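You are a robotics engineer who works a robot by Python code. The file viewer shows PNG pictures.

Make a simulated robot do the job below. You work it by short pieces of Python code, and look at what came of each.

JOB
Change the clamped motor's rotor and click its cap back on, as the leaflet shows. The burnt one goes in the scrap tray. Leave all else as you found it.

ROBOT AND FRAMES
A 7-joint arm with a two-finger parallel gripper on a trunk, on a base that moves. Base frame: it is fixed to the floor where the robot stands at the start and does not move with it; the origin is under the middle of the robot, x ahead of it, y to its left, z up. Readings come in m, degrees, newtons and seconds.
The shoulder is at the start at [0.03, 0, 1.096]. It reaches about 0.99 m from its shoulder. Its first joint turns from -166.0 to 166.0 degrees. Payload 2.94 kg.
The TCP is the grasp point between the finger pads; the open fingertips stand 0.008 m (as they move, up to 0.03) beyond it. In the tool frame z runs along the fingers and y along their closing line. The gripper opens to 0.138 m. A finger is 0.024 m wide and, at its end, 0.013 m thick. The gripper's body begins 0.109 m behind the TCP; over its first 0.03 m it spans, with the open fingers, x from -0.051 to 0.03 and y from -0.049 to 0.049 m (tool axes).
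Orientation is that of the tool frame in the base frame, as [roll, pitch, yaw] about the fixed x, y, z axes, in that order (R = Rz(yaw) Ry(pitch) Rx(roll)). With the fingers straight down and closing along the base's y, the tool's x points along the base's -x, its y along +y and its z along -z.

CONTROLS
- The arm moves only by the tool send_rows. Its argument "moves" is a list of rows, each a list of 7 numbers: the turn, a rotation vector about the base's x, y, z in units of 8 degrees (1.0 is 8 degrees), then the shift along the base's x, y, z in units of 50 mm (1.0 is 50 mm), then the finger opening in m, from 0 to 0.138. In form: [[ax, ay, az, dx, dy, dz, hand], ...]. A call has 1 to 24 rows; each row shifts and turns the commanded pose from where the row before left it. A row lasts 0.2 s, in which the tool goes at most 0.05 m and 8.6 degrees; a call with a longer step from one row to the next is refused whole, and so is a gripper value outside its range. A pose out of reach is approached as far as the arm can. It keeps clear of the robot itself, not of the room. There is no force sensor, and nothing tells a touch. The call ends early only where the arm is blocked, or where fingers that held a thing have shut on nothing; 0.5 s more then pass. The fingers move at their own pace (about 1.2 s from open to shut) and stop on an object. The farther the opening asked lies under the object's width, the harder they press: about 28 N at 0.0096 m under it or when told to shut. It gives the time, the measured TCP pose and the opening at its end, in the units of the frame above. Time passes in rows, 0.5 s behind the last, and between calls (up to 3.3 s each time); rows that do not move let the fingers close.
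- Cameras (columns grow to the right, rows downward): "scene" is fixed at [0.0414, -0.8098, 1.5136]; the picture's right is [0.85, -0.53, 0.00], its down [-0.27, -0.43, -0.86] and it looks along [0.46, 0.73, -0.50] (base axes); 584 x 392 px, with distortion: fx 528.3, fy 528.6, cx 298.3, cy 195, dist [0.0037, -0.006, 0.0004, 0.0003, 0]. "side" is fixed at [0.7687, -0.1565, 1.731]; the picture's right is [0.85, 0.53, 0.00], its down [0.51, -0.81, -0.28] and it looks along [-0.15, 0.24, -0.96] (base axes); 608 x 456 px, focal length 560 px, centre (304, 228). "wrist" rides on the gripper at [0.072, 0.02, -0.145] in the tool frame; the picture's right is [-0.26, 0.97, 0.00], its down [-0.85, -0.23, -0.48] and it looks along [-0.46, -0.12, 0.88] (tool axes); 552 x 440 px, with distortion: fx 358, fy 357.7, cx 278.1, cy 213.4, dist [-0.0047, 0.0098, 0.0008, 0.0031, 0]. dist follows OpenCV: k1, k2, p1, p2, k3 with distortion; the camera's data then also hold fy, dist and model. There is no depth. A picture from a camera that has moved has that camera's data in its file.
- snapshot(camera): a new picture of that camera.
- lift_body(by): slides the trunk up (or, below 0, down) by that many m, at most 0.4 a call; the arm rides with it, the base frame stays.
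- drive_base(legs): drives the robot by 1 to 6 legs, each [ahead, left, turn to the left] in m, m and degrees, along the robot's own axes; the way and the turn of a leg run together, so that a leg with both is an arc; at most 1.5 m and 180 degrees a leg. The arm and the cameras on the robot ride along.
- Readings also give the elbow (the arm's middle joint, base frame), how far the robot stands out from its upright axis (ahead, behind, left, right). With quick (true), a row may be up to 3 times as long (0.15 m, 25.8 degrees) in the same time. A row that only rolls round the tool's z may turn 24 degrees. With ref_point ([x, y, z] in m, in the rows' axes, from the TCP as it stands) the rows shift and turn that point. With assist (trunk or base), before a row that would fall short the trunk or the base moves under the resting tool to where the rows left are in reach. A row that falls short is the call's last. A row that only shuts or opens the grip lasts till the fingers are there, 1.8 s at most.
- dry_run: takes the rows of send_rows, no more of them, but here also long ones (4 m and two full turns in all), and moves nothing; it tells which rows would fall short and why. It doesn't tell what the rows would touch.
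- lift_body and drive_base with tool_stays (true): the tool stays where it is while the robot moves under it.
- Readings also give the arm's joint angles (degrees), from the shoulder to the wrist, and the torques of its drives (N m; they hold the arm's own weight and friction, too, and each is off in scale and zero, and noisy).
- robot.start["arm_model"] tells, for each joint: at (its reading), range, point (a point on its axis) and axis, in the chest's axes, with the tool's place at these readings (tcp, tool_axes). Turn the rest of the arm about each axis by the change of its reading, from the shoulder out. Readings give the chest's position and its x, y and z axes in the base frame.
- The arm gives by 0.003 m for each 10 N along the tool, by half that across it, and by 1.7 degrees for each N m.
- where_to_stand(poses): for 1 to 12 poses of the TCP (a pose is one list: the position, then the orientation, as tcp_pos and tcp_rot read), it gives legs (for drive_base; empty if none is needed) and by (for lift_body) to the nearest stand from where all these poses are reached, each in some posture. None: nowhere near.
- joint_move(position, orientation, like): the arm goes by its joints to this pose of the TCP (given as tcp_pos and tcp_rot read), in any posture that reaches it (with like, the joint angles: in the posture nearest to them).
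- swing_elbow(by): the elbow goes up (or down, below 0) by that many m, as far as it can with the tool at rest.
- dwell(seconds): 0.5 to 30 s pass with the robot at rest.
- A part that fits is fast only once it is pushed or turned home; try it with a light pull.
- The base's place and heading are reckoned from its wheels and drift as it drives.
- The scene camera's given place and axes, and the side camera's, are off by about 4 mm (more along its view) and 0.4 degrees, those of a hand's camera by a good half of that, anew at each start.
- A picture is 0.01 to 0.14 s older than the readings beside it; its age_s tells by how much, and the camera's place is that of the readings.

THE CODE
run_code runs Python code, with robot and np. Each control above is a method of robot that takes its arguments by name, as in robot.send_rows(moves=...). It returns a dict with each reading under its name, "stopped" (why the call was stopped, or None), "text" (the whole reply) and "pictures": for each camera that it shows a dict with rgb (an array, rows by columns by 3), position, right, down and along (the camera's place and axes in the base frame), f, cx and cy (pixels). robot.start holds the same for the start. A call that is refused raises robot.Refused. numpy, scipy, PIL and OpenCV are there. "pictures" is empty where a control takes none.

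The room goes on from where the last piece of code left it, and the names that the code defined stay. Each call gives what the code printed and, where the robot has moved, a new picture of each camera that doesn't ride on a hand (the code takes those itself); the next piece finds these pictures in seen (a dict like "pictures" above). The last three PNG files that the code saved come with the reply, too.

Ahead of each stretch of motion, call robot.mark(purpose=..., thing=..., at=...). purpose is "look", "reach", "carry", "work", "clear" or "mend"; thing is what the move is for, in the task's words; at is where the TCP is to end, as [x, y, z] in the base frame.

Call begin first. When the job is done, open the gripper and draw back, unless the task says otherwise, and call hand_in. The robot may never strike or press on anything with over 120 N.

Request:
begin()

```text
The code runs in /workdir/runs/start0.
time: 0.0
tcp_pos: [0.4294, 0.1923, 1.0413]
tcp_rot: [-180.0, 0.0, -179.9]
grip_width: 0.1379
joint angles: [-18.9, 13.1, 7.8, 103.7, -2.0, 63.3, 27.4]
joint torques: [-0.62, -14.38, 0.83, -7.44, 0.0, 0.0, 0.01]
elbow: [0.1371, 0.0432, 1.4393]
trunk travel left (down, up): [-0.316, 0.137]
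robot x, y, heading: [0.0007, 0.0017, -0.1]
stands out: [0.48, 0.283, 0.285, 0.283]
chest position: [0.0006, 0.0008, 1.0969]
chest axes: [[1.0, 0.0, 0.0], [0.0, 1.0, 0.0], [0.0, 0.0, 1.0]]
at 0 s; pictures: scene, side
```

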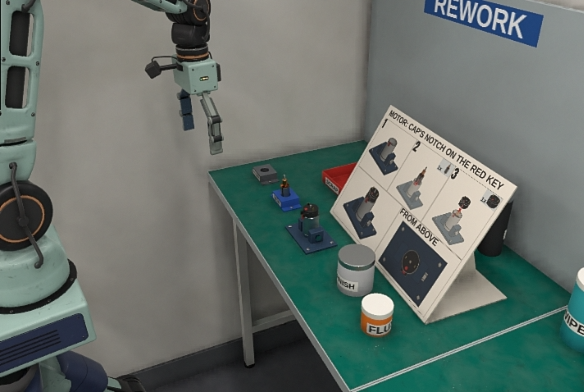

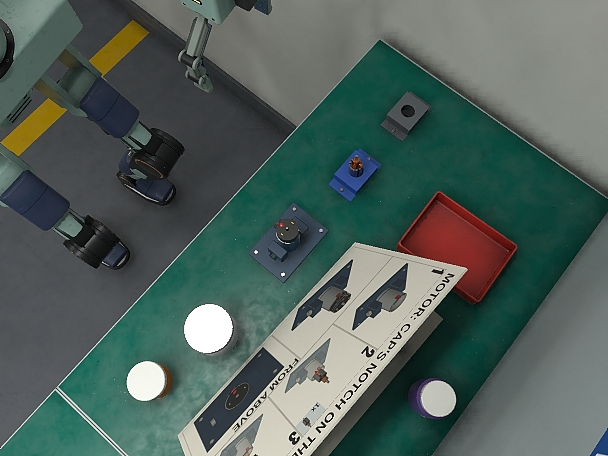

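```python
from PIL import Image
import cv2
print(robot.start.keys())
print(robot.start['text'])
print(robot.start['arm_model'])
P={}
for c in ['scene','side','wrist']:
    r=robot.snapshot(camera=c)
    P[c]=r['pictures'][c]
    print({k:v for k,v in P[c].items() if k!='rgb'})
def crop(p,box,s,name):
    im=Image.fromarray(p['rgb'] if isinstance(p,dict) else p).crop(box)
    im=im.resize((int(im.width*s),int(im.height*s)),Image.LANCZOS); im.save(name)
crop(P['scene'],(320,95,530,335),5,'a.png')
crop(P['side'],(230,70,540,320),4,'b.png')
crop(P['wrist'],(0,0,552,440),2,'c.png')
```

```text
dict_keys(['stopped', 'text', 'time', 'tcp_pos', 'tcp_rot', 'grip_width', 'joint angles', 'joint torques', 'elbow', 'trunk travel left (down, up)', 'robot x, y, heading', 'stands out', 'chest position', 'chest axes', 'pictures', 'arm_model'])
time: 0.0
tcp_pos: [0.4294, 0.1923, 1.0413]
tcp_rot: [-180.0, 0.0, -179.9]
grip_width: 0.1379
joint angles: [-18.9, 13.1, 7.8, 103.7, -2.0, 63.3, 27.4]
joint torques: [-0.62, -14.38, 0.83, -7.44, 0.0, 0.0, 0.01]
elbow: [0.1371, 0.0432, 1.4393]
trunk travel left (down, up): [-0.316, 0.137]
robot x, y, heading: [0.0007, 0.0017, -0.1]
stands out: [0.48, 0.283, 0.285, 0.283]
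chest position: [0.0006, 0.0008, 1.0969]
chest axes: [[1.0, 0.0, 0.0], [0.0, 1.0, 0.0], [0.0, 0.0, 1.0]]
{'at': [-18.93, 13.12, 7.8, 103.72, -1.98, 63.3, 27.43], 'range': [[-164.0, 164.0], [-84.0, 118.0], [-147.0, 147.0], [2.0, 147.0], [-164.0, 164.0], [-115.0, 115.0], [-172.0, 172.0]], 'point': [[0.03, 0.0, -0.14], [0.03, 0.0, 0.0], [0.0532, 0.008, 0.1052], [0.137, 0.0416, 0.3429], [0.24, 0.0937, 0.3231], [0.4287, 0.1917, 0.2162], [0.4287, 0.1917, 0.1462]], 'axis': [[0.0, 0.0, -1.0], [-0.3245, 0.9459, 0.0], [0.2147, 0.0736, 0.9739], [-0.4466, 0.8942, 0.0308], [0.7929, 0.4115, -0.4494], [-0.4606, 0.8876, 0.0], [0.0, 0.0, -1.0]], 'slides': [False, False, False, False, False, False, False], 'tcp': [0.4287, 0.1916, -0.0558], 'tool_axes': [[-1.0, 0.0, 0.0], [0.0, 1.0, 0.0], [0.0, 0.0, -1.0]]}
{'position': array([ 0.0414, -0.8098,  1.5136]), 'right': array([ 0.8452, -0.5344,  0.    ]), 'down': array([-0.2692, -0.4257, -0.8639]), 'along': array([ 0.4617,  0.7302, -0.5037]), 'f': 528.3, 'cx': 298.3, 'cy': 195.0, 'fy': 528.6, 'dist': array([ 0.0037, -0.006 ,  0.0004,  0.0003,  0.    ]), 'model': 'radial', 'age_s': 0.129}
{'position': array([ 0.7687, -0.1565,  1.731 ]), 'right': array([0.8482, 0.5297, 0.    ]), 'down': array([ 0.508 , -0.8134, -0.2834]), 'along': array([-0.1501,  0.2403, -0.959 ]), 'f': 559.5, 'cx': 304.0, 'cy': 228.0, 'age_s': 0.122}
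{'position': array([0.3557, 0.2105, 1.1856]), 'right': array([ 0.2618,  0.9652, -0.0025]), 'down': array([ 0.8497, -0.2292,  0.4749]), 'along': array([ 0.4578, -0.1264, -0.88  ]), 'f': 358.0, 'cx': 278.1, 'cy': 213.4, 'fy': 357.7, 'dist': array([-0.0047,  0.0098,  0.0008,  0.0031,  0.    ]), 'model': 'radial', 'age_s': 0.116}
at 0 s; pictures: a.png, b.png, c.png
```

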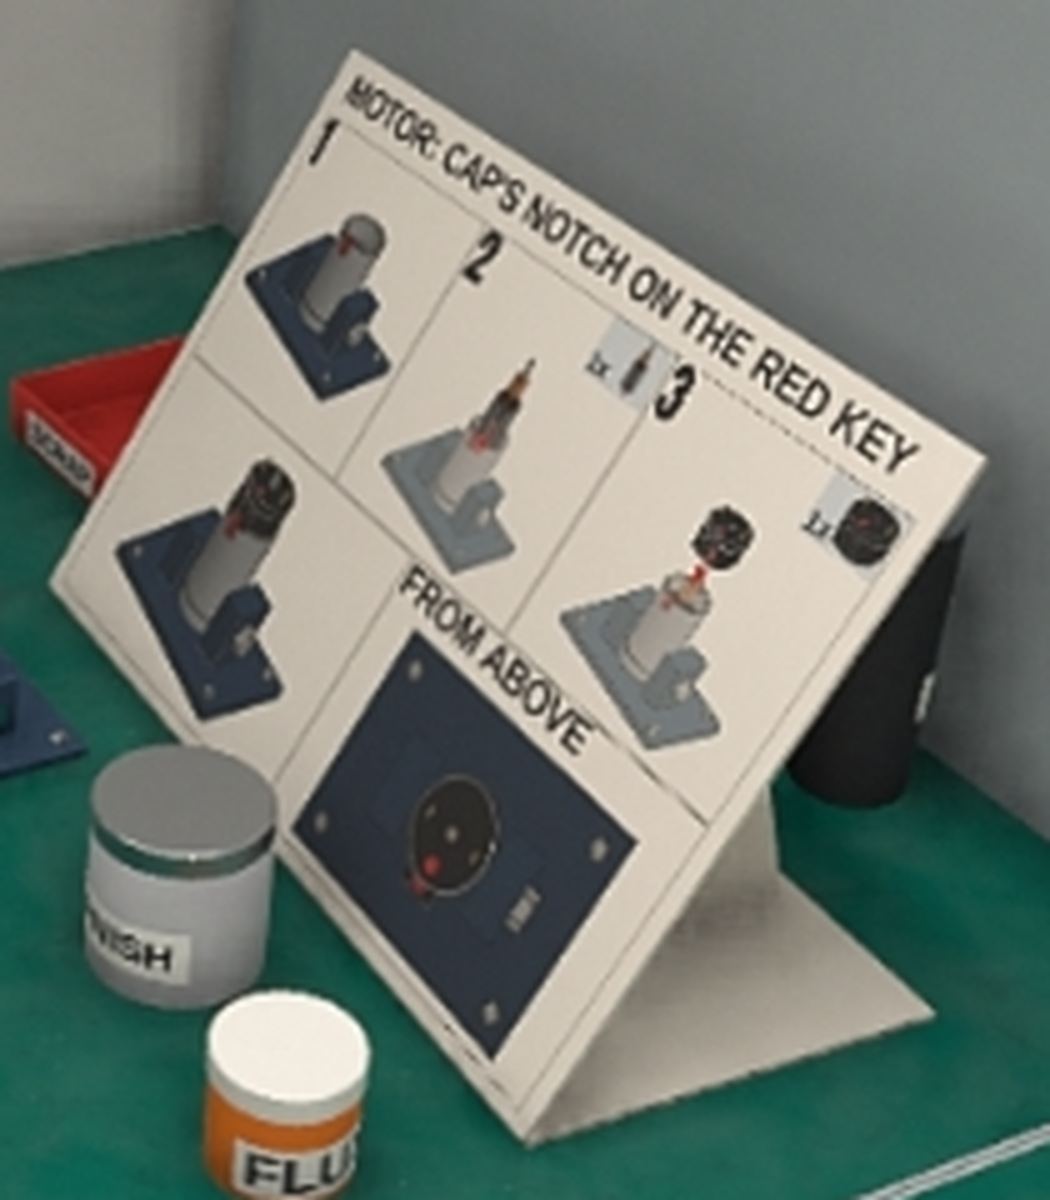

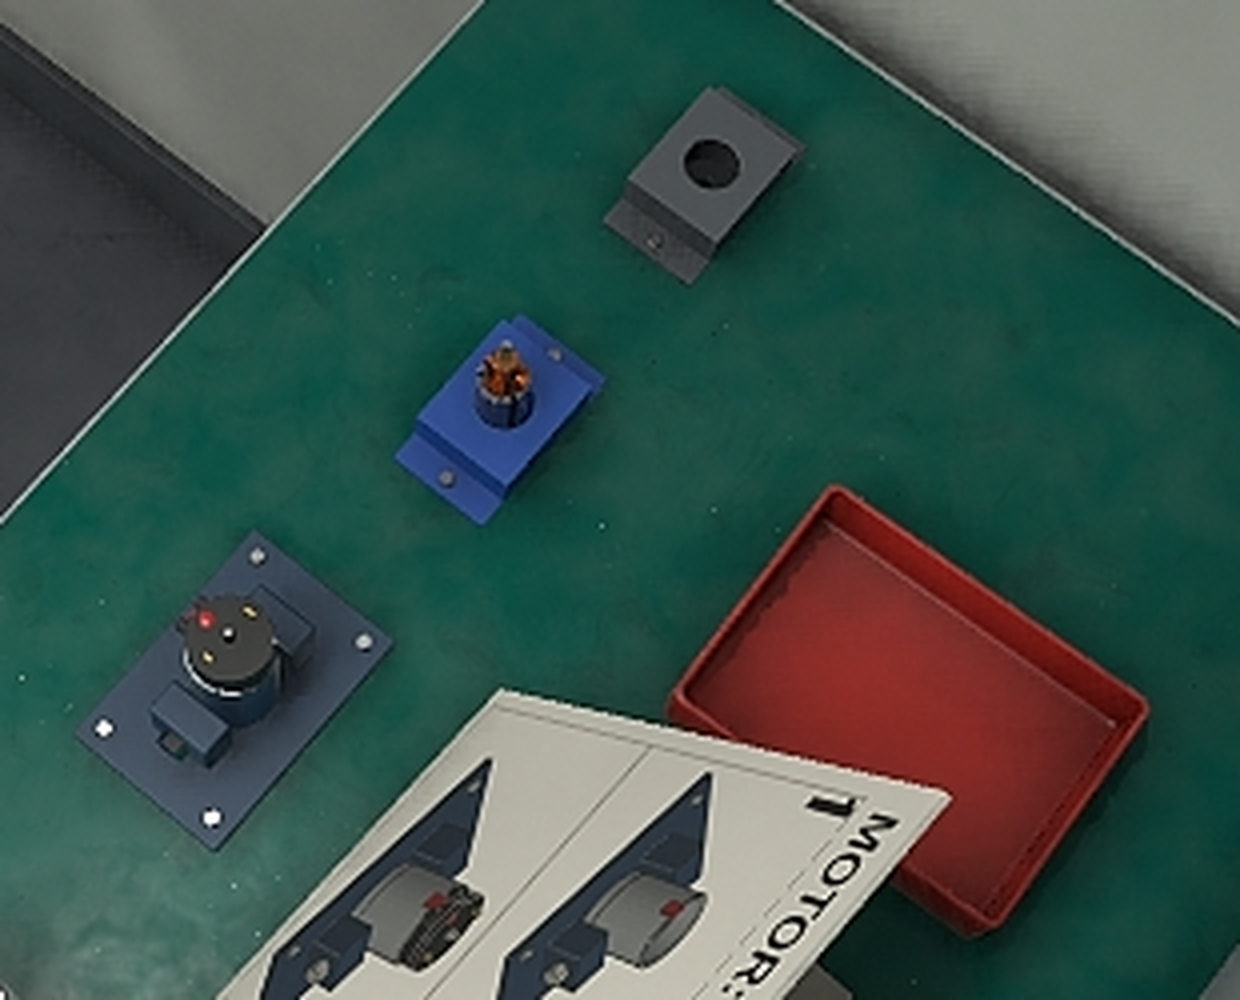

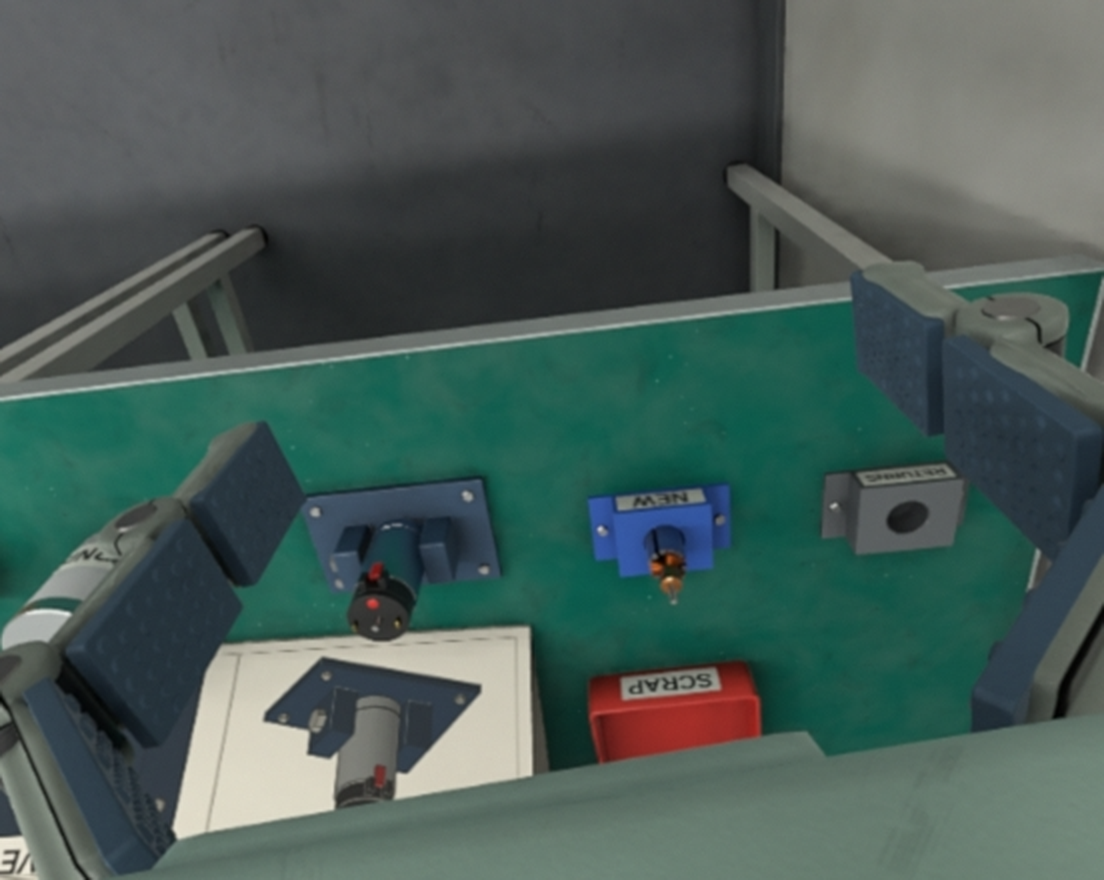

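```python
def snap(c,n=6):
    ims=[]
    for i in range(n):
        r=robot.snapshot(camera=c); p=r['pictures'][c]; ims.append(p['rgb'].astype(float))
    p=dict(p); p['rgb']=np.clip(np.mean(ims,0)+.5,0,255).astype(np.uint8); p['reading']={k:v for k,v in r.items() if k not in('pictures',)}
    return p
for c in ['scene','side','wrist']: P[c]=snap(c,8)
print(P['wrist']['reading'])
from PIL import ImageDraw
def zoom(p,box,s,name=None,grid=10,gamma=1.0,pts=None):
    a=p['rgb'] if isinstance(p,dict) else p
    if gamma!=1: a=(255*(a/255.)**gamma).astype(np.uint8)
    im=Image.fromarray(a).crop(box)
    im=im.resize((int(im.width*s),int(im.height*s)),Image.BICUBIC)
    d=ImageDraw.Draw(im)
    if grid:
        for x in range((box[0]//grid+1)*grid,box[2],grid):
            X=(x-box[0]+.5)*s; d.line([(X,0),(X,8)],fill='yellow'); d.text((X-8,10),str(x),fill='yellow')
        for y in range((box[1]//grid+1)*grid,box[3],grid):
            Y=(y-box[1]+.5)*s; d.line([(0,Y),(8,Y)],fill='yellow'); d.text((10,Y-5),str(y),fill='yellow')
    if pts is not None:
        for (u,v) in pts:
            X=(u-box[0]+.5)*s;Y=(v-box[1]+.5)*s; d.ellipse([X-1.2,Y-1.2,X+1.2,Y+1.2],fill='cyan')
    if name: im.save(name)
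    return im
zoom(P['scene'],(245,155,345,260),10,'a.png',gamma=.7)
zoom(P['side'],(245,195,335,290),11,'b.png',gamma=.7)
zoom(P['wrist'],(145,230,380,330),6,'c.png',gamma=.7)
```

```text
{'stopped': None, 'text': 'taken', 'taken': ''}
at 0 s; pictures: a.png, b.png, c.png
```

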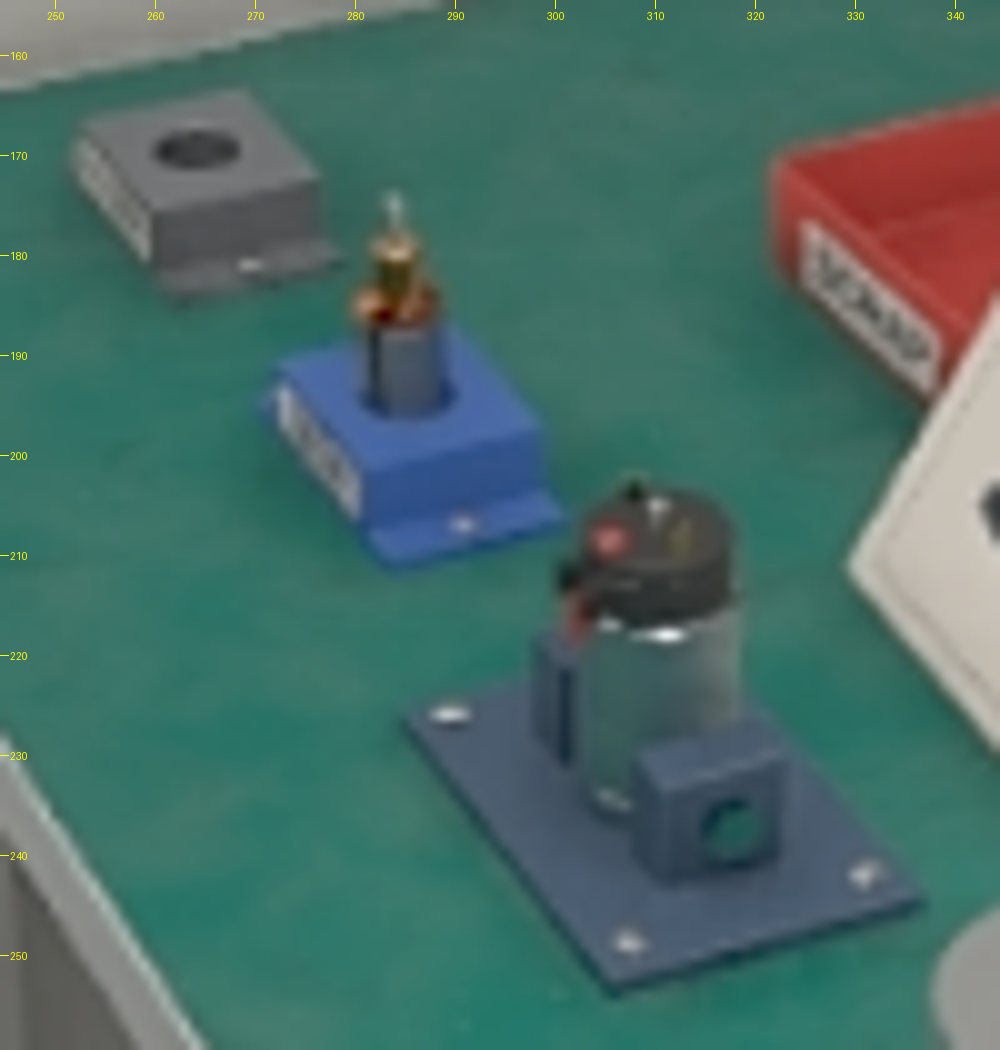

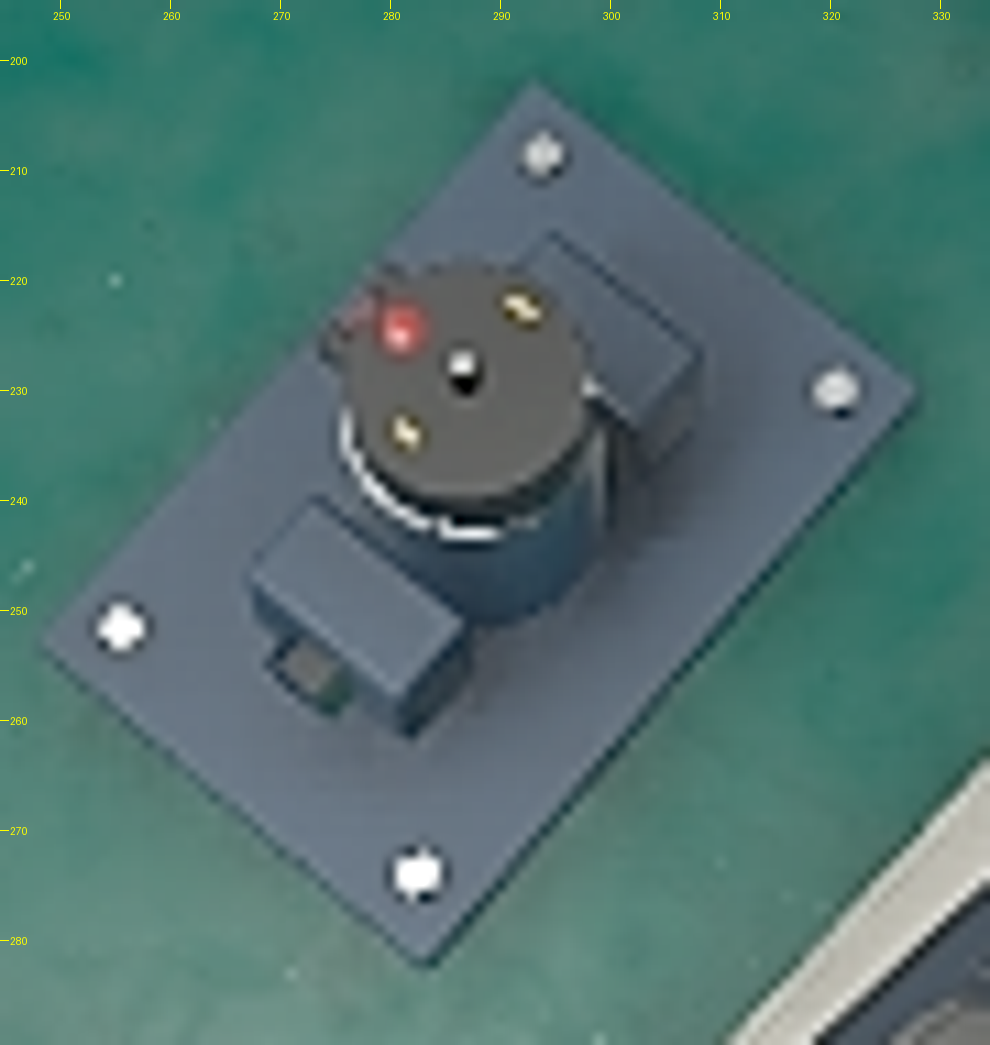

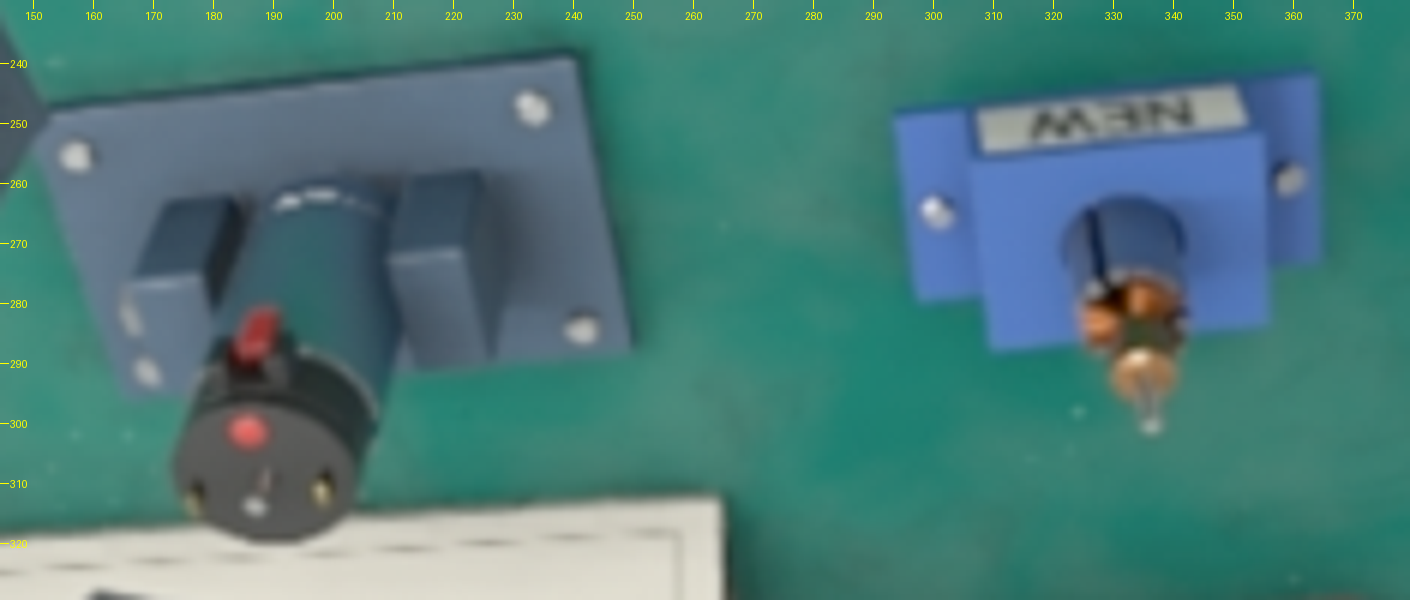

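```python
from scipy.spatial.transform import Rotation as Rot
from scipy.optimize import least_squares
np.set_printoptions(precision=4,suppress=True,linewidth=150)
def camR(p):
    R=np.array([p['right'],p['down'],p['along']]).T
    U,S,Vt=np.linalg.svd(R); return U@Vt
def K(p): return np.array([[p['f'],0,p['cx']],[0,p.get('fy',p['f']),p['cy']],[0,0,1.]])
def D(p): return np.array(p.get('dist',np.zeros(5)),float)
def ray(p,uv):
    x=cv2.undistortPoints(np.array([[uv]],float),K(p),D(p))[0,0]
    d=camR(p)@np.array([x[0],x[1],1]); return np.array(p['position']),d/np.linalg.norm(d)
def proj(p,X):
    X=np.atleast_2d(np.array(X,float)); Y=(X-p['position'])@camR(p)
    return cv2.projectPoints(Y,np.zeros(3),np.zeros(3),K(p),D(p))[0][:,0]
def tri(obs):
    A=np.zeros((3,3));b=np.zeros(3)
    for p,uv in obs:
        o,d=ray(p,uv); M=np.eye(3)-np.outer(d,d); A+=M;b+=M@o
    X=np.linalg.solve(A,b)
    return X,[np.round(proj(p,X)[0]-uv,1) for p,uv in obs]
def onz(p,uv,z):
    o,d=ray(p,uv); return o+d*(z-o[2])/d[2]
F={
'A':dict(scene=(289.4,225.8),side=(293.8,208.4),wrist=(233.2,247.4)),
'B':dict(side=(320.5,229.9),wrist=(241.4,284.3)),
'C':dict(scene=(307.3,248.7),side=(255.4,251.5),wrist=(157.0,255.5)),
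'D':dict(scene=(331,242),side=(282.4,273.8),wrist=(169,291.3)),
'mtip':dict(scene=(310.2,205),side=(286.4,227.6),wrist=(186.8,313.8)),
'dot':dict(scene=(305.4,208.4),side=(281,224.4),wrist=(185.8,301.3)),
'ntip':dict(scene=(283.8,174.5),side=(356.3,156),wrist=(336.3,300.3)),
'b1':dict(scene=(290.8,206.9),side=(341.3,189.2),wrist=(300.6,264.7)),
'b2':dict(side=(368.5,158.3),wrist=(359.5,259.3)),
'g1':dict(scene=(269.5,180.9),side=(393.2,130),wrist=(417,252.8)),
'gh':dict(scene=(264.2,169.4),side=(407.7,110.3),wrist=(453.5,258.3)),
}
for k,v in F.items(): print(k,*tri([(P[c],uv) for c,uv in v.items()]))
print('leaf TL',tri([(P['scene'],(390.3,104.5)),(P['side'],(467,268))]))
print('leaf BL',tri([(P['scene'],(329.5,211)),(P['side'],(354.5,242)),(P['wrist'],(264.5,312.5))]))
zoom(P['side'],(320,80,440,210),8,'a.png',gamma=.7)
zoom(P['side'],(170,230,480,456),4,'b.png',grid=20)
zoom(P['wrist'],(80,300,400,440),4,'c.png',gamma=.7,grid=20)
```

```text
A [0.5872 0.0925 0.8115] [array([0.2, 0.8]), array([-2.5, -0.1]), array([3.3, 2.6])]
B [0.6475 0.0834 0.807 ] [array([-2.4,  1.1]), array([3.1, 1.2])]
C [ 0.5734 -0.0064  0.8109] [array([0. , 0.6]), array([-2.3, -0.2]), array([2.8, 2.2])]
D [ 0.6326 -0.0149  0.8113] [array([0.1, 0.8]), array([-2.5, -0.2]), array([3. , 2.5])]
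mtip [0.6101 0.0387 0.8899] [array([0.1, 0.9]), array([-2.3, -0.2]), array([3.1, 2.8])]
dot [0.5984 0.0406 0.8832] [array([0.1, 1. ]), array([-2.3, -0.5]), array([3. , 3.1])]
ntip [0.6402 0.2039 0.8839] [array([0.4, 1.2]), array([-2.4, -0.1]), array([4.1, 3.4])]
b1 [0.6382 0.1679 0.8079] [array([0.4, 1. ]), array([-2.5, -0.2]), array([3.4, 2.7])]
b2 [0.6511 0.244  0.8023] [array([-1.9,  1.6]), array([3.3, 1. ])]
g1 [0.66   0.3163 0.807 ] [array([0.3, 1.3]), array([-2.1, -0. ]), array([4.1, 3.2])]
gh [0.6654 0.3545 0.8248] [array([0.4, 1.2]), array([-2. ,  0.3]), array([4.7, 3. ])]
leaf TL (array([0.8573, 0.0719, 1.0708]), [array([0.8, 0.2]), array([-0.4, -1.6])])
leaf BL (array([0.7075, 0.0979, 0.8082]), [array([-0.1,  1.4]), array([-2. , -0.3]), array([2.6, 3.5])])
at 0 s; pictures: a.png, b.png, c.png
```

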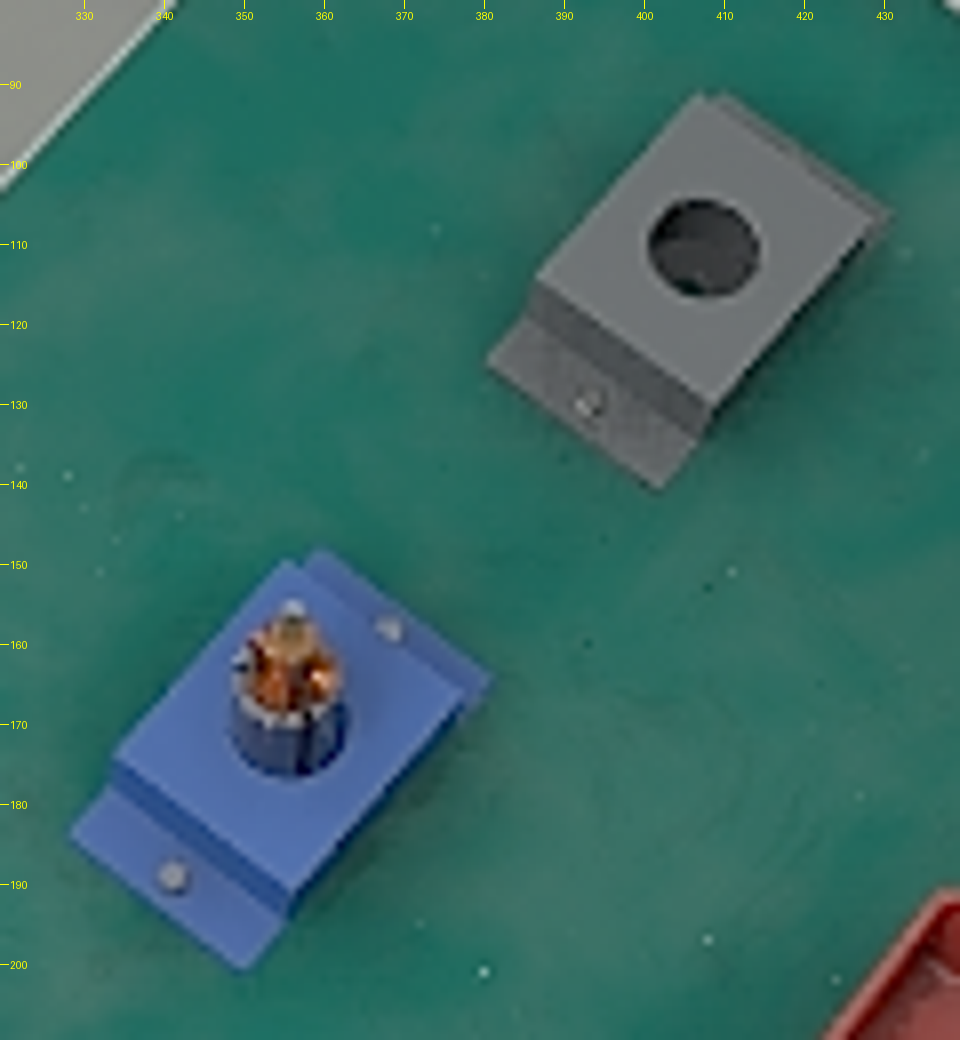

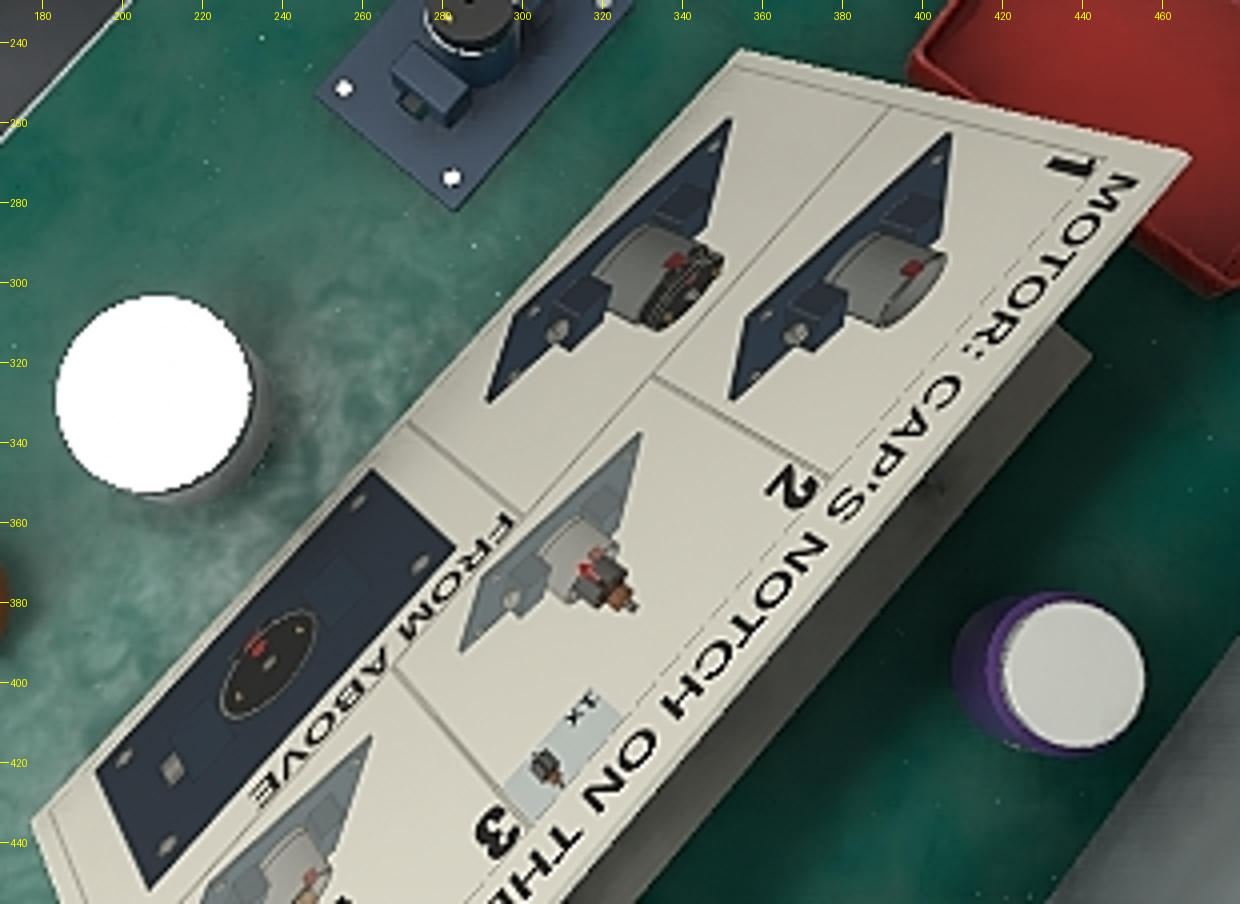

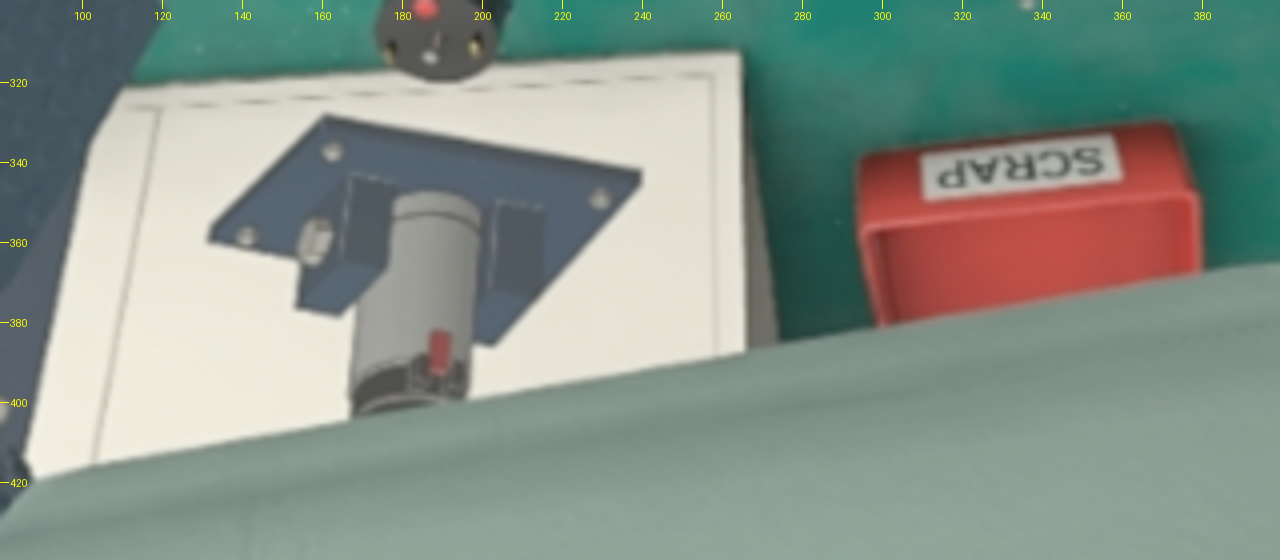

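```python
def Rtool(yaw): return Rot.from_euler('xyz',[180,0,180+yaw],degrees=True)
cmd=dict(p=np.array(robot.start['tcp_pos'],float),R=Rot.from_euler('xyz',robot.start['tcp_rot'],degrees=True),g=0.138)
last=robot.start
def ease(t): return t*t*(3-2*t)
def make_rows(pts,R=None,g=None,vmax=0.04,n=None,blend=0.03,gspan=(0,1),rspan=(0,1)):
    pts=[cmd['p']]+[np.array(q,float) for q in pts]
    # polyline with rounded corners
    dense=[pts[0]]
    for i in range(1,len(pts)-1):
        a,b,c=pts[i-1],pts[i],pts[i+1]
        r1=min(blend,np.linalg.norm(a-b)*.5); r2=min(blend,np.linalg.norm(c-b)*.5)
        s=b+(a-b)/np.linalg.norm(a-b)*r1; e=b+(c-b)/np.linalg.norm(c-b)*r2
        for t in np.linspace(0,1,15): dense.append((1-t)**2*s+2*t*(1-t)*b+t*t*e)
    dense.append(pts[-1]); dense=np.array(dense)
    L=np.r_[0,np.cumsum(np.linalg.norm(np.diff(dense,axis=0),axis=1))]
    R=cmd['R'] if R is None else R; g=cmd['g'] if g is None else g
    rv=(R*cmd['R'].inv()).as_rotvec(degrees=True)
    if n is None: n=int(max(2,np.ceil(1.5*L[-1]/vmax),np.ceil(1.5*np.linalg.norm(rv)/7/(rspan[1]-rspan[0]))))
    n=min(n,24)
    t=np.linspace(0,1,n+1); s=ease(t)
    Q=np.array([np.interp(s*L[-1],L,dense[:,k]) for k in range(3)]).T
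    sr=ease(np.clip((t-rspan[0])/(rspan[1]-rspan[0]),0,1)); sg=np.clip((t-gspan[0])/(gspan[1]-gspan[0]),0,1)
    rows=[[*(rv*(sr[i+1]-sr[i])/8),*((Q[i+1]-Q[i])/.05),cmd['g']+(g-cmd['g'])*sg[i+1]] for i in range(n)]
    return [[float(x) for x in r] for r in rows]
LOG=[]
def show(r):
    print('t',r.get('time'),'stop',r['stopped'],'tcp',r['tcp_pos'],r['tcp_rot'],'g',r['grip_width'],'| cmd',cmd['p'],'err',np.array(r['tcp_pos'])-cmd['p'])
    print('  q',r['joint angles'],'tq',r['joint torques'],'chest',r['chest position'])
def send(rows,**kw):
    global last
    r=robot.send_rows(moves=rows,**kw)
    for w in rows:
        cmd['p']=cmd['p']+np.array(w[3:6])*.05; cmd['R']=Rot.from_rotvec(np.array(w[:3])*8,degrees=True)*cmd['R']; cmd['g']=w[6]
    last=r; LOG.append((dict(cmd),{k:v for k,v in r.items() if k!='pictures'})); show(r)
    if r['stopped']: print(r['text'])
    return r
def go(*pts,**kw): return send(make_rows(pts,**kw))
def grip(g): return send([[0,0,0,0,0,0,g]])
W={}
def wshot(name,n=6):
    p=snap('wrist',n); p['tcp']=np.array(last['tcp_pos']); p['rot']=np.array(last['tcp_rot']); p['g']=last['grip_width']; p['cmd']=dict(cmd); W[name]=p; return p
wshot('start')
rows=make_rows([[0.608,0.039,0.985]],R=Rtool(-8),g=0.065)
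print(len(rows)); print(robot.dry_run(moves=rows)['text'])
print(robot.where_to_stand(poses=[[0.61,0.039,0.89,180,0,172],[0.64,0.204,0.88,180,0,172],[0.81,0.19,0.85,180,0,172],[0.81,0.19,0.96,180,0,172],[0.57,0.14,0.83,180,0,172]])['text'])
for uv in [(438.5,191),(517,246),(474,303),(397,247)]: print(onz(P['side'],uv,0.832))
print(tri([(P['scene'],(322,170.5)),(P['side'],(438.5,191.5)),(P['wrist'],(378.5,348))]))
zoom(W['start'],(0,190,180,440),4,'a.png',gamma=.7); zoom(W['start'],(400,110,552,380),4,'b.png',gamma=.7)
```

```text
10
every row is in reach
legs: [[0.225, 0.15, 0.0]]
by: 0.0
[0.788  0.2465 0.832 ]
[0.9443 0.2296 0.832 ]
[0.9271 0.107  0.832 ]
[0.7762 0.1226 0.832 ]
(array([0.7852, 0.2423, 0.8369]), [array([0.5, 1.4]), array([-1.9, -0.4]), array([3.3, 3.3])])
at 0 s; pictures: scene, side, a.png, b.png
```

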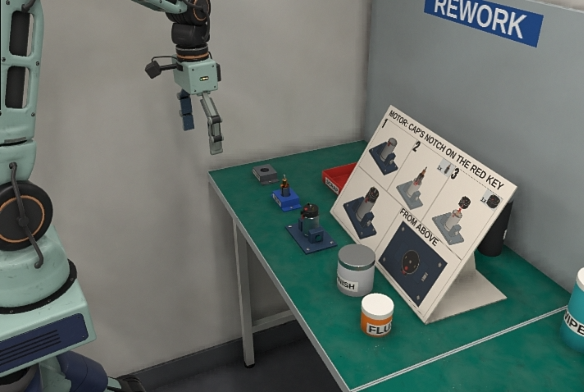

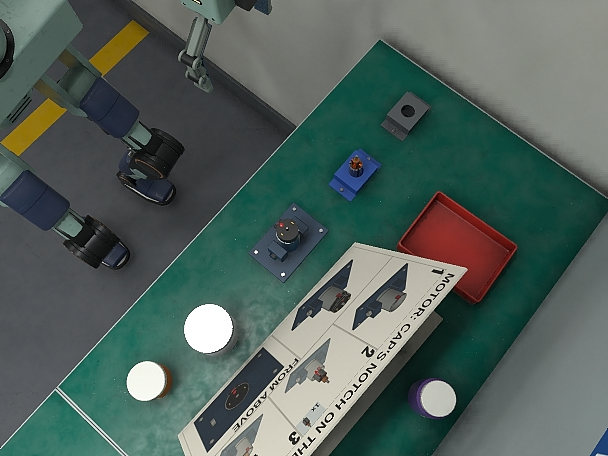

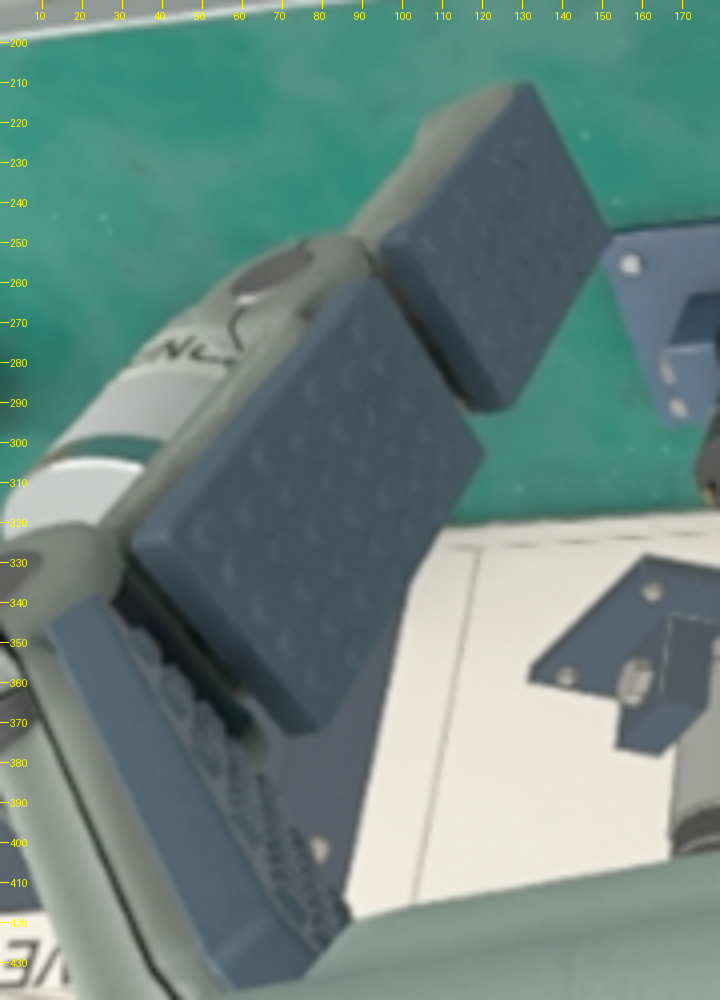

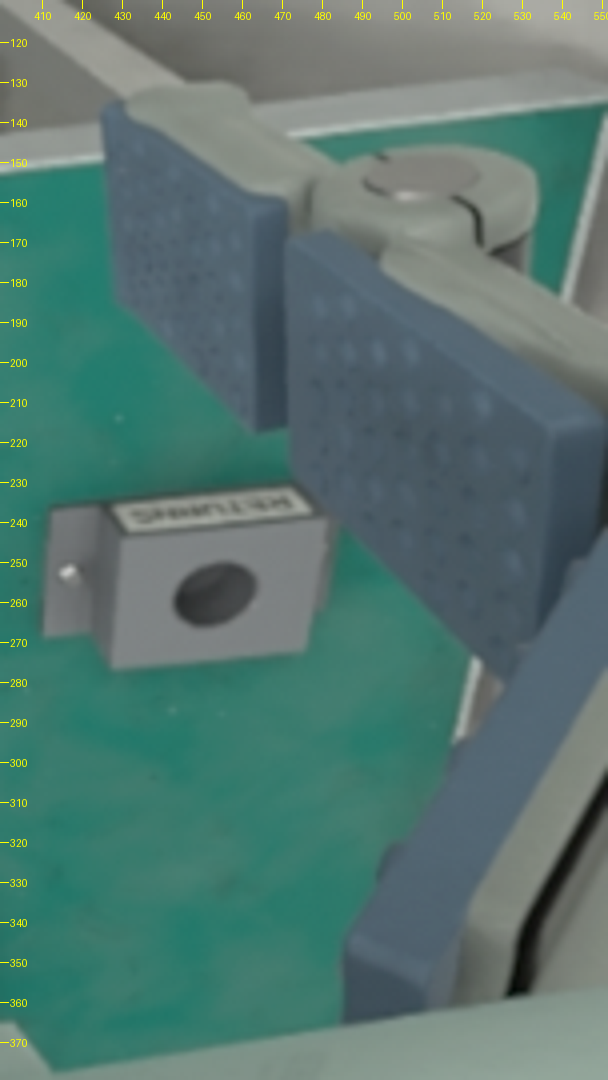

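```python
def dry(p,R):
    rv=(R*cmd['R'].inv()).as_rotvec(degrees=True)
    return robot.dry_run(moves=[[*map(float,rv/8),*map(float,(np.array(p)-cmd['p'])/.05),cmd['g']]])['text']
for p in [[0.61,0.039,0.89],[0.64,0.204,0.88],[0.64,0.204,0.97],[0.57,0.14,0.83],[0.81,0.19,0.96],[0.82,0.19,0.90],[0.82,0.19,0.87]]:
    print(p,dry(p,Rtool(-8)))
for tilt in (10,20,30,45):
    R=Rot.from_euler('y',-tilt,degrees=True)*Rtool(0)
    for p in [[0.81,0.19,0.95],[0.82,0.19,0.87]]: print(tilt,p,dry(p,R))
```

```text
[0.61, 0.039, 0.89] every row is in reach
[0.64, 0.204, 0.88] every row is in reach
[0.64, 0.204, 0.97] every row is in reach
[0.57, 0.14, 0.83] every row is in reach
[0.81, 0.19, 0.96] would fall short: row 1 (row 1: the arm is stretched; short by 0.112 m and 2.0 degrees; no clear posture reaches the last pose from here; it does with the base 0.2 m ahead and 0.0 to the left; with assist the robot looks for a place from which the rows are in reach)
[0.82, 0.19, 0.9] would fall short: row 1 (row 1: the arm is stretched; short by 0.117 m and 2.0 degrees; no clear posture reaches the last pose from here; it does with the base 0.2 m ahead and 0.0 to the left; with assist the robot looks for a place from which the rows are in reach)
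[0.82, 0.19, 0.87] would fall short: row 1 (row 1: the arm is stretched; short by 0.117 m and 2.0 degrees; no clear posture reaches the last pose from here; it does with the base 0.2 m ahead and 0.0 to the left; with assist the robot looks for a place from which the rows are in reach)
10 [0.81, 0.19, 0.95] would fall short: row 1 (row 1: the arm is stretched; short by 0.067 m and 1.0 degrees; no clear posture reaches the last pose from here; it does with the base 0.2 m ahead and 0.0 to the left; it does with the tool turned by [21.0, -21.0, 4.0] degrees about the base axes; with assist the robot looks for a place from which the rows are in reach)
10 [0.82, 0.19, 0.87] would fall short: row 1 (row 1: the arm is stretched; short by 0.072 m and 2.0 degrees; no clear posture reaches the last pose from here; it does with the base 0.2 m ahead and 0.0 to the left; it does with the tool turned by [21.0, -21.0, 4.0] degrees about the base axes; with assist the robot looks for a place from which the rows are in reach)
20 [0.81, 0.19, 0.95] would fall short: row 1 (row 1: the arm is stretched; short by 0.01 m and 0.0 degrees; the last pose is in reach with the trunk moved by 0.05 m; with assist the robot looks for a place from which the rows are in reach)
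20 [0.82, 0.19, 0.87] would fall short: row 1 (row 1: the arm is stretched; short by 0.013 m and 1.0 degrees; no clear posture reaches the last pose from here; it does with the base 0.1 m ahead and 0.0 to the left; it does with the tool turned by [0.0, -15.0, 0.0] degrees about the base axes; with assist the robot looks for a place from which the rows are in reach)
30 [0.81, 0.19, 0.95] every row is in reach
30 [0.82, 0.19, 0.87] every row is in reach
45 [0.81, 0.19, 0.95] every row is in reach
45 [0.82, 0.19, 0.87] every row is in reach
at 0 s; pictures: scene, side
```

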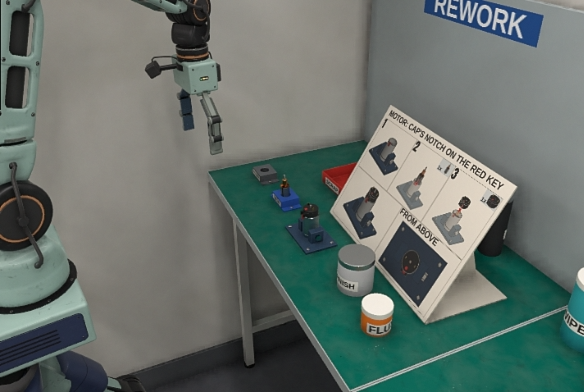

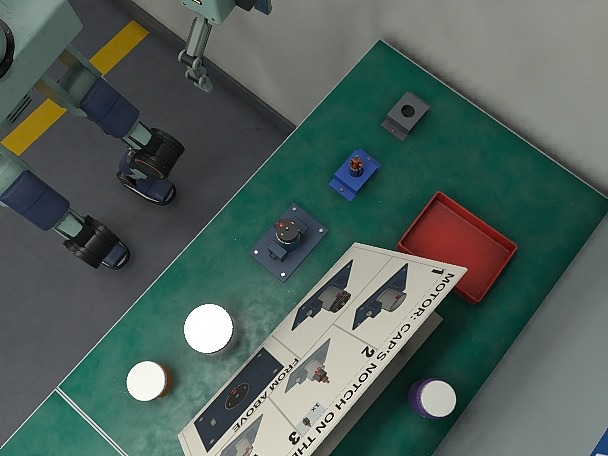

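```python
robot.mark(purpose='reach',thing="motor's cap",at=[0.608,0.039,0.90])
go([0.608,0.039,0.975],R=Rtool(-8),g=0.06)
p=wshot('h1'); zoom(p,(0,0,552,440),2,'a.png',grid=50,gamma=.8)
print({k:v for k,v in p.items() if k not in('rgb',)})
```

```text
t 2.5 stop None tcp [0.6063, 0.0393, 0.9739] [179.7, 0.2, 172.0] g 0.0595 | cmd [0.608 0.039 0.975] err [-0.0017  0.0003 -0.0011]
  q [-3.1, 37.2, 0.9, 77.8, -0.5, 64.7, 12.1] tq [-0.91, -21.56, 0.83, -7.39, -0.12, -0.11, 0.1] chest [0.0007, 0.0009, 1.0969]
{'position': array([0.5371, 0.0678, 1.1187]), 'right': array([0.3945, 0.9189, 0.0022]), 'down': array([ 0.8067, -0.3474,  0.478 ]), 'along': array([ 0.44  , -0.1868, -0.8784]), 'f': 358.0, 'cx': 278.1, 'cy': 213.4, 'fy': 357.7, 'dist': array([-0.0047,  0.0098,  0.0008,  0.0031,  0.    ]), 'model': 'radial', 'age_s': 0.116, 'reading': {'stopped': None, 'text': 'taken', 'taken': ''}, 'tcp': array([0.6063, 0.0393, 0.9739]), 'rot': array([179.7,   0.2, 172. ]), 'g': 0.0595, 'cmd': {'p': array([0.608, 0.039, 0.975]), 'R': Rotation.from_matrix(array([[-0.9903,  0.1392,  0.    ],
                            [ 0.1392,  0.9903,  0.    ],
                            [ 0.    ,  0.    , -1.    ]])), 'g': 0.06}}
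at 2 s; pictures: scene, side, a.png
```

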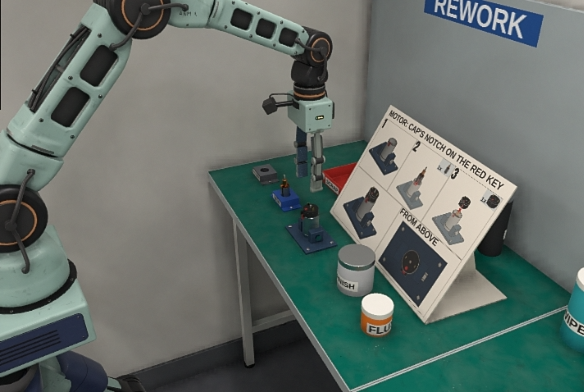

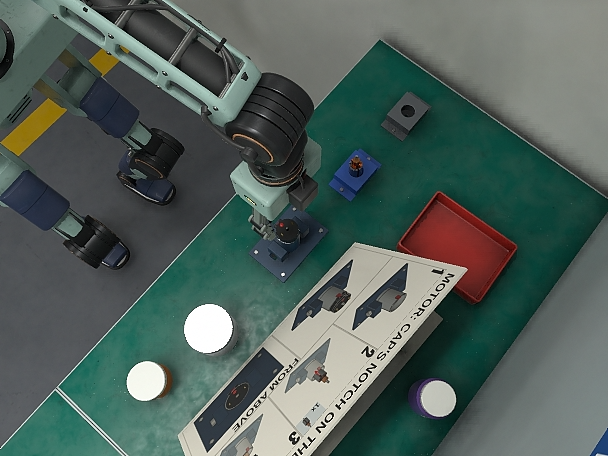

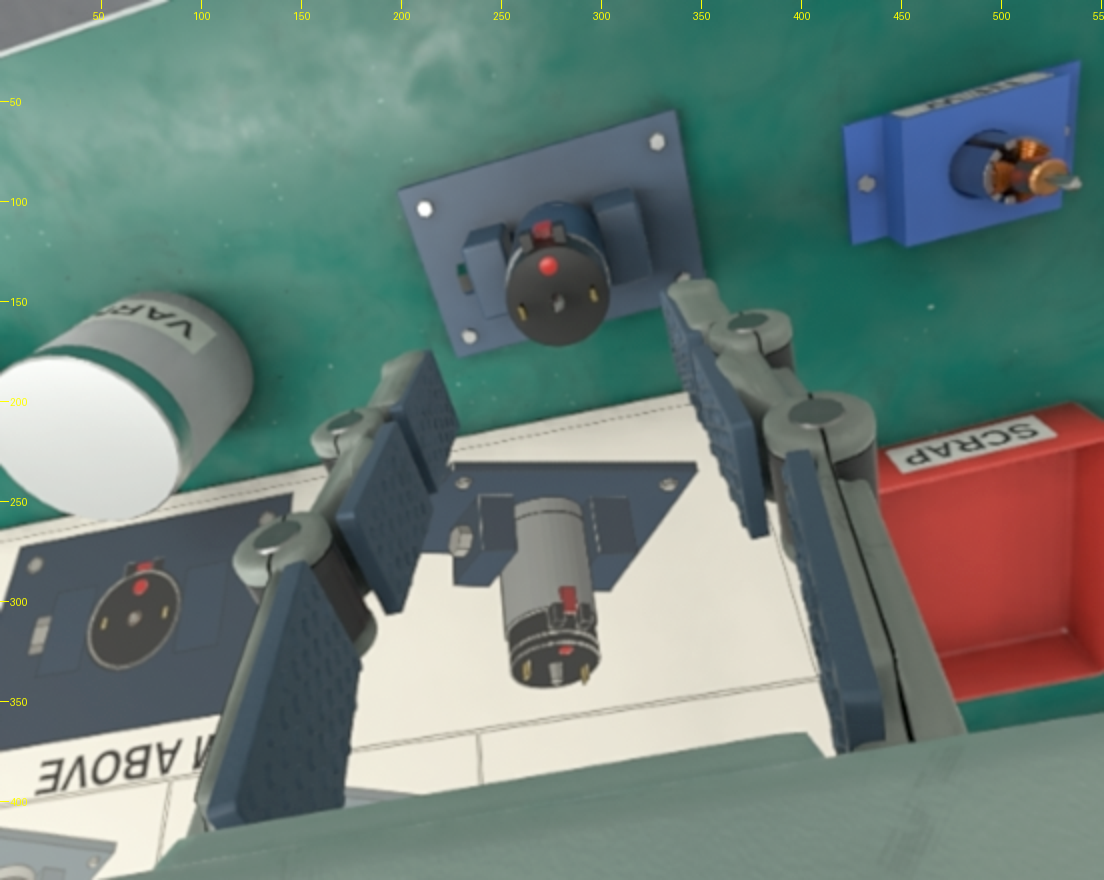

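```python
S={'start':dict(scene=P['scene'],side=P['side'])}
def fshot(name,n=6):
    S[name]=dict(scene=snap('scene',n),side=snap('side',n)); return S[name]
fshot('h1')
zoom(W['h1'],(190,45,380,255),6,'a.png',gamma=.7)
zoom(W['h1'],(410,20,552,130),8,'b.png',gamma=.7)
zoom(S['h1']['scene'],(270,125,350,255),9,'c.png',gamma=.7)
```

```text
at 2 s; pictures: a.png, b.png, c.png
```

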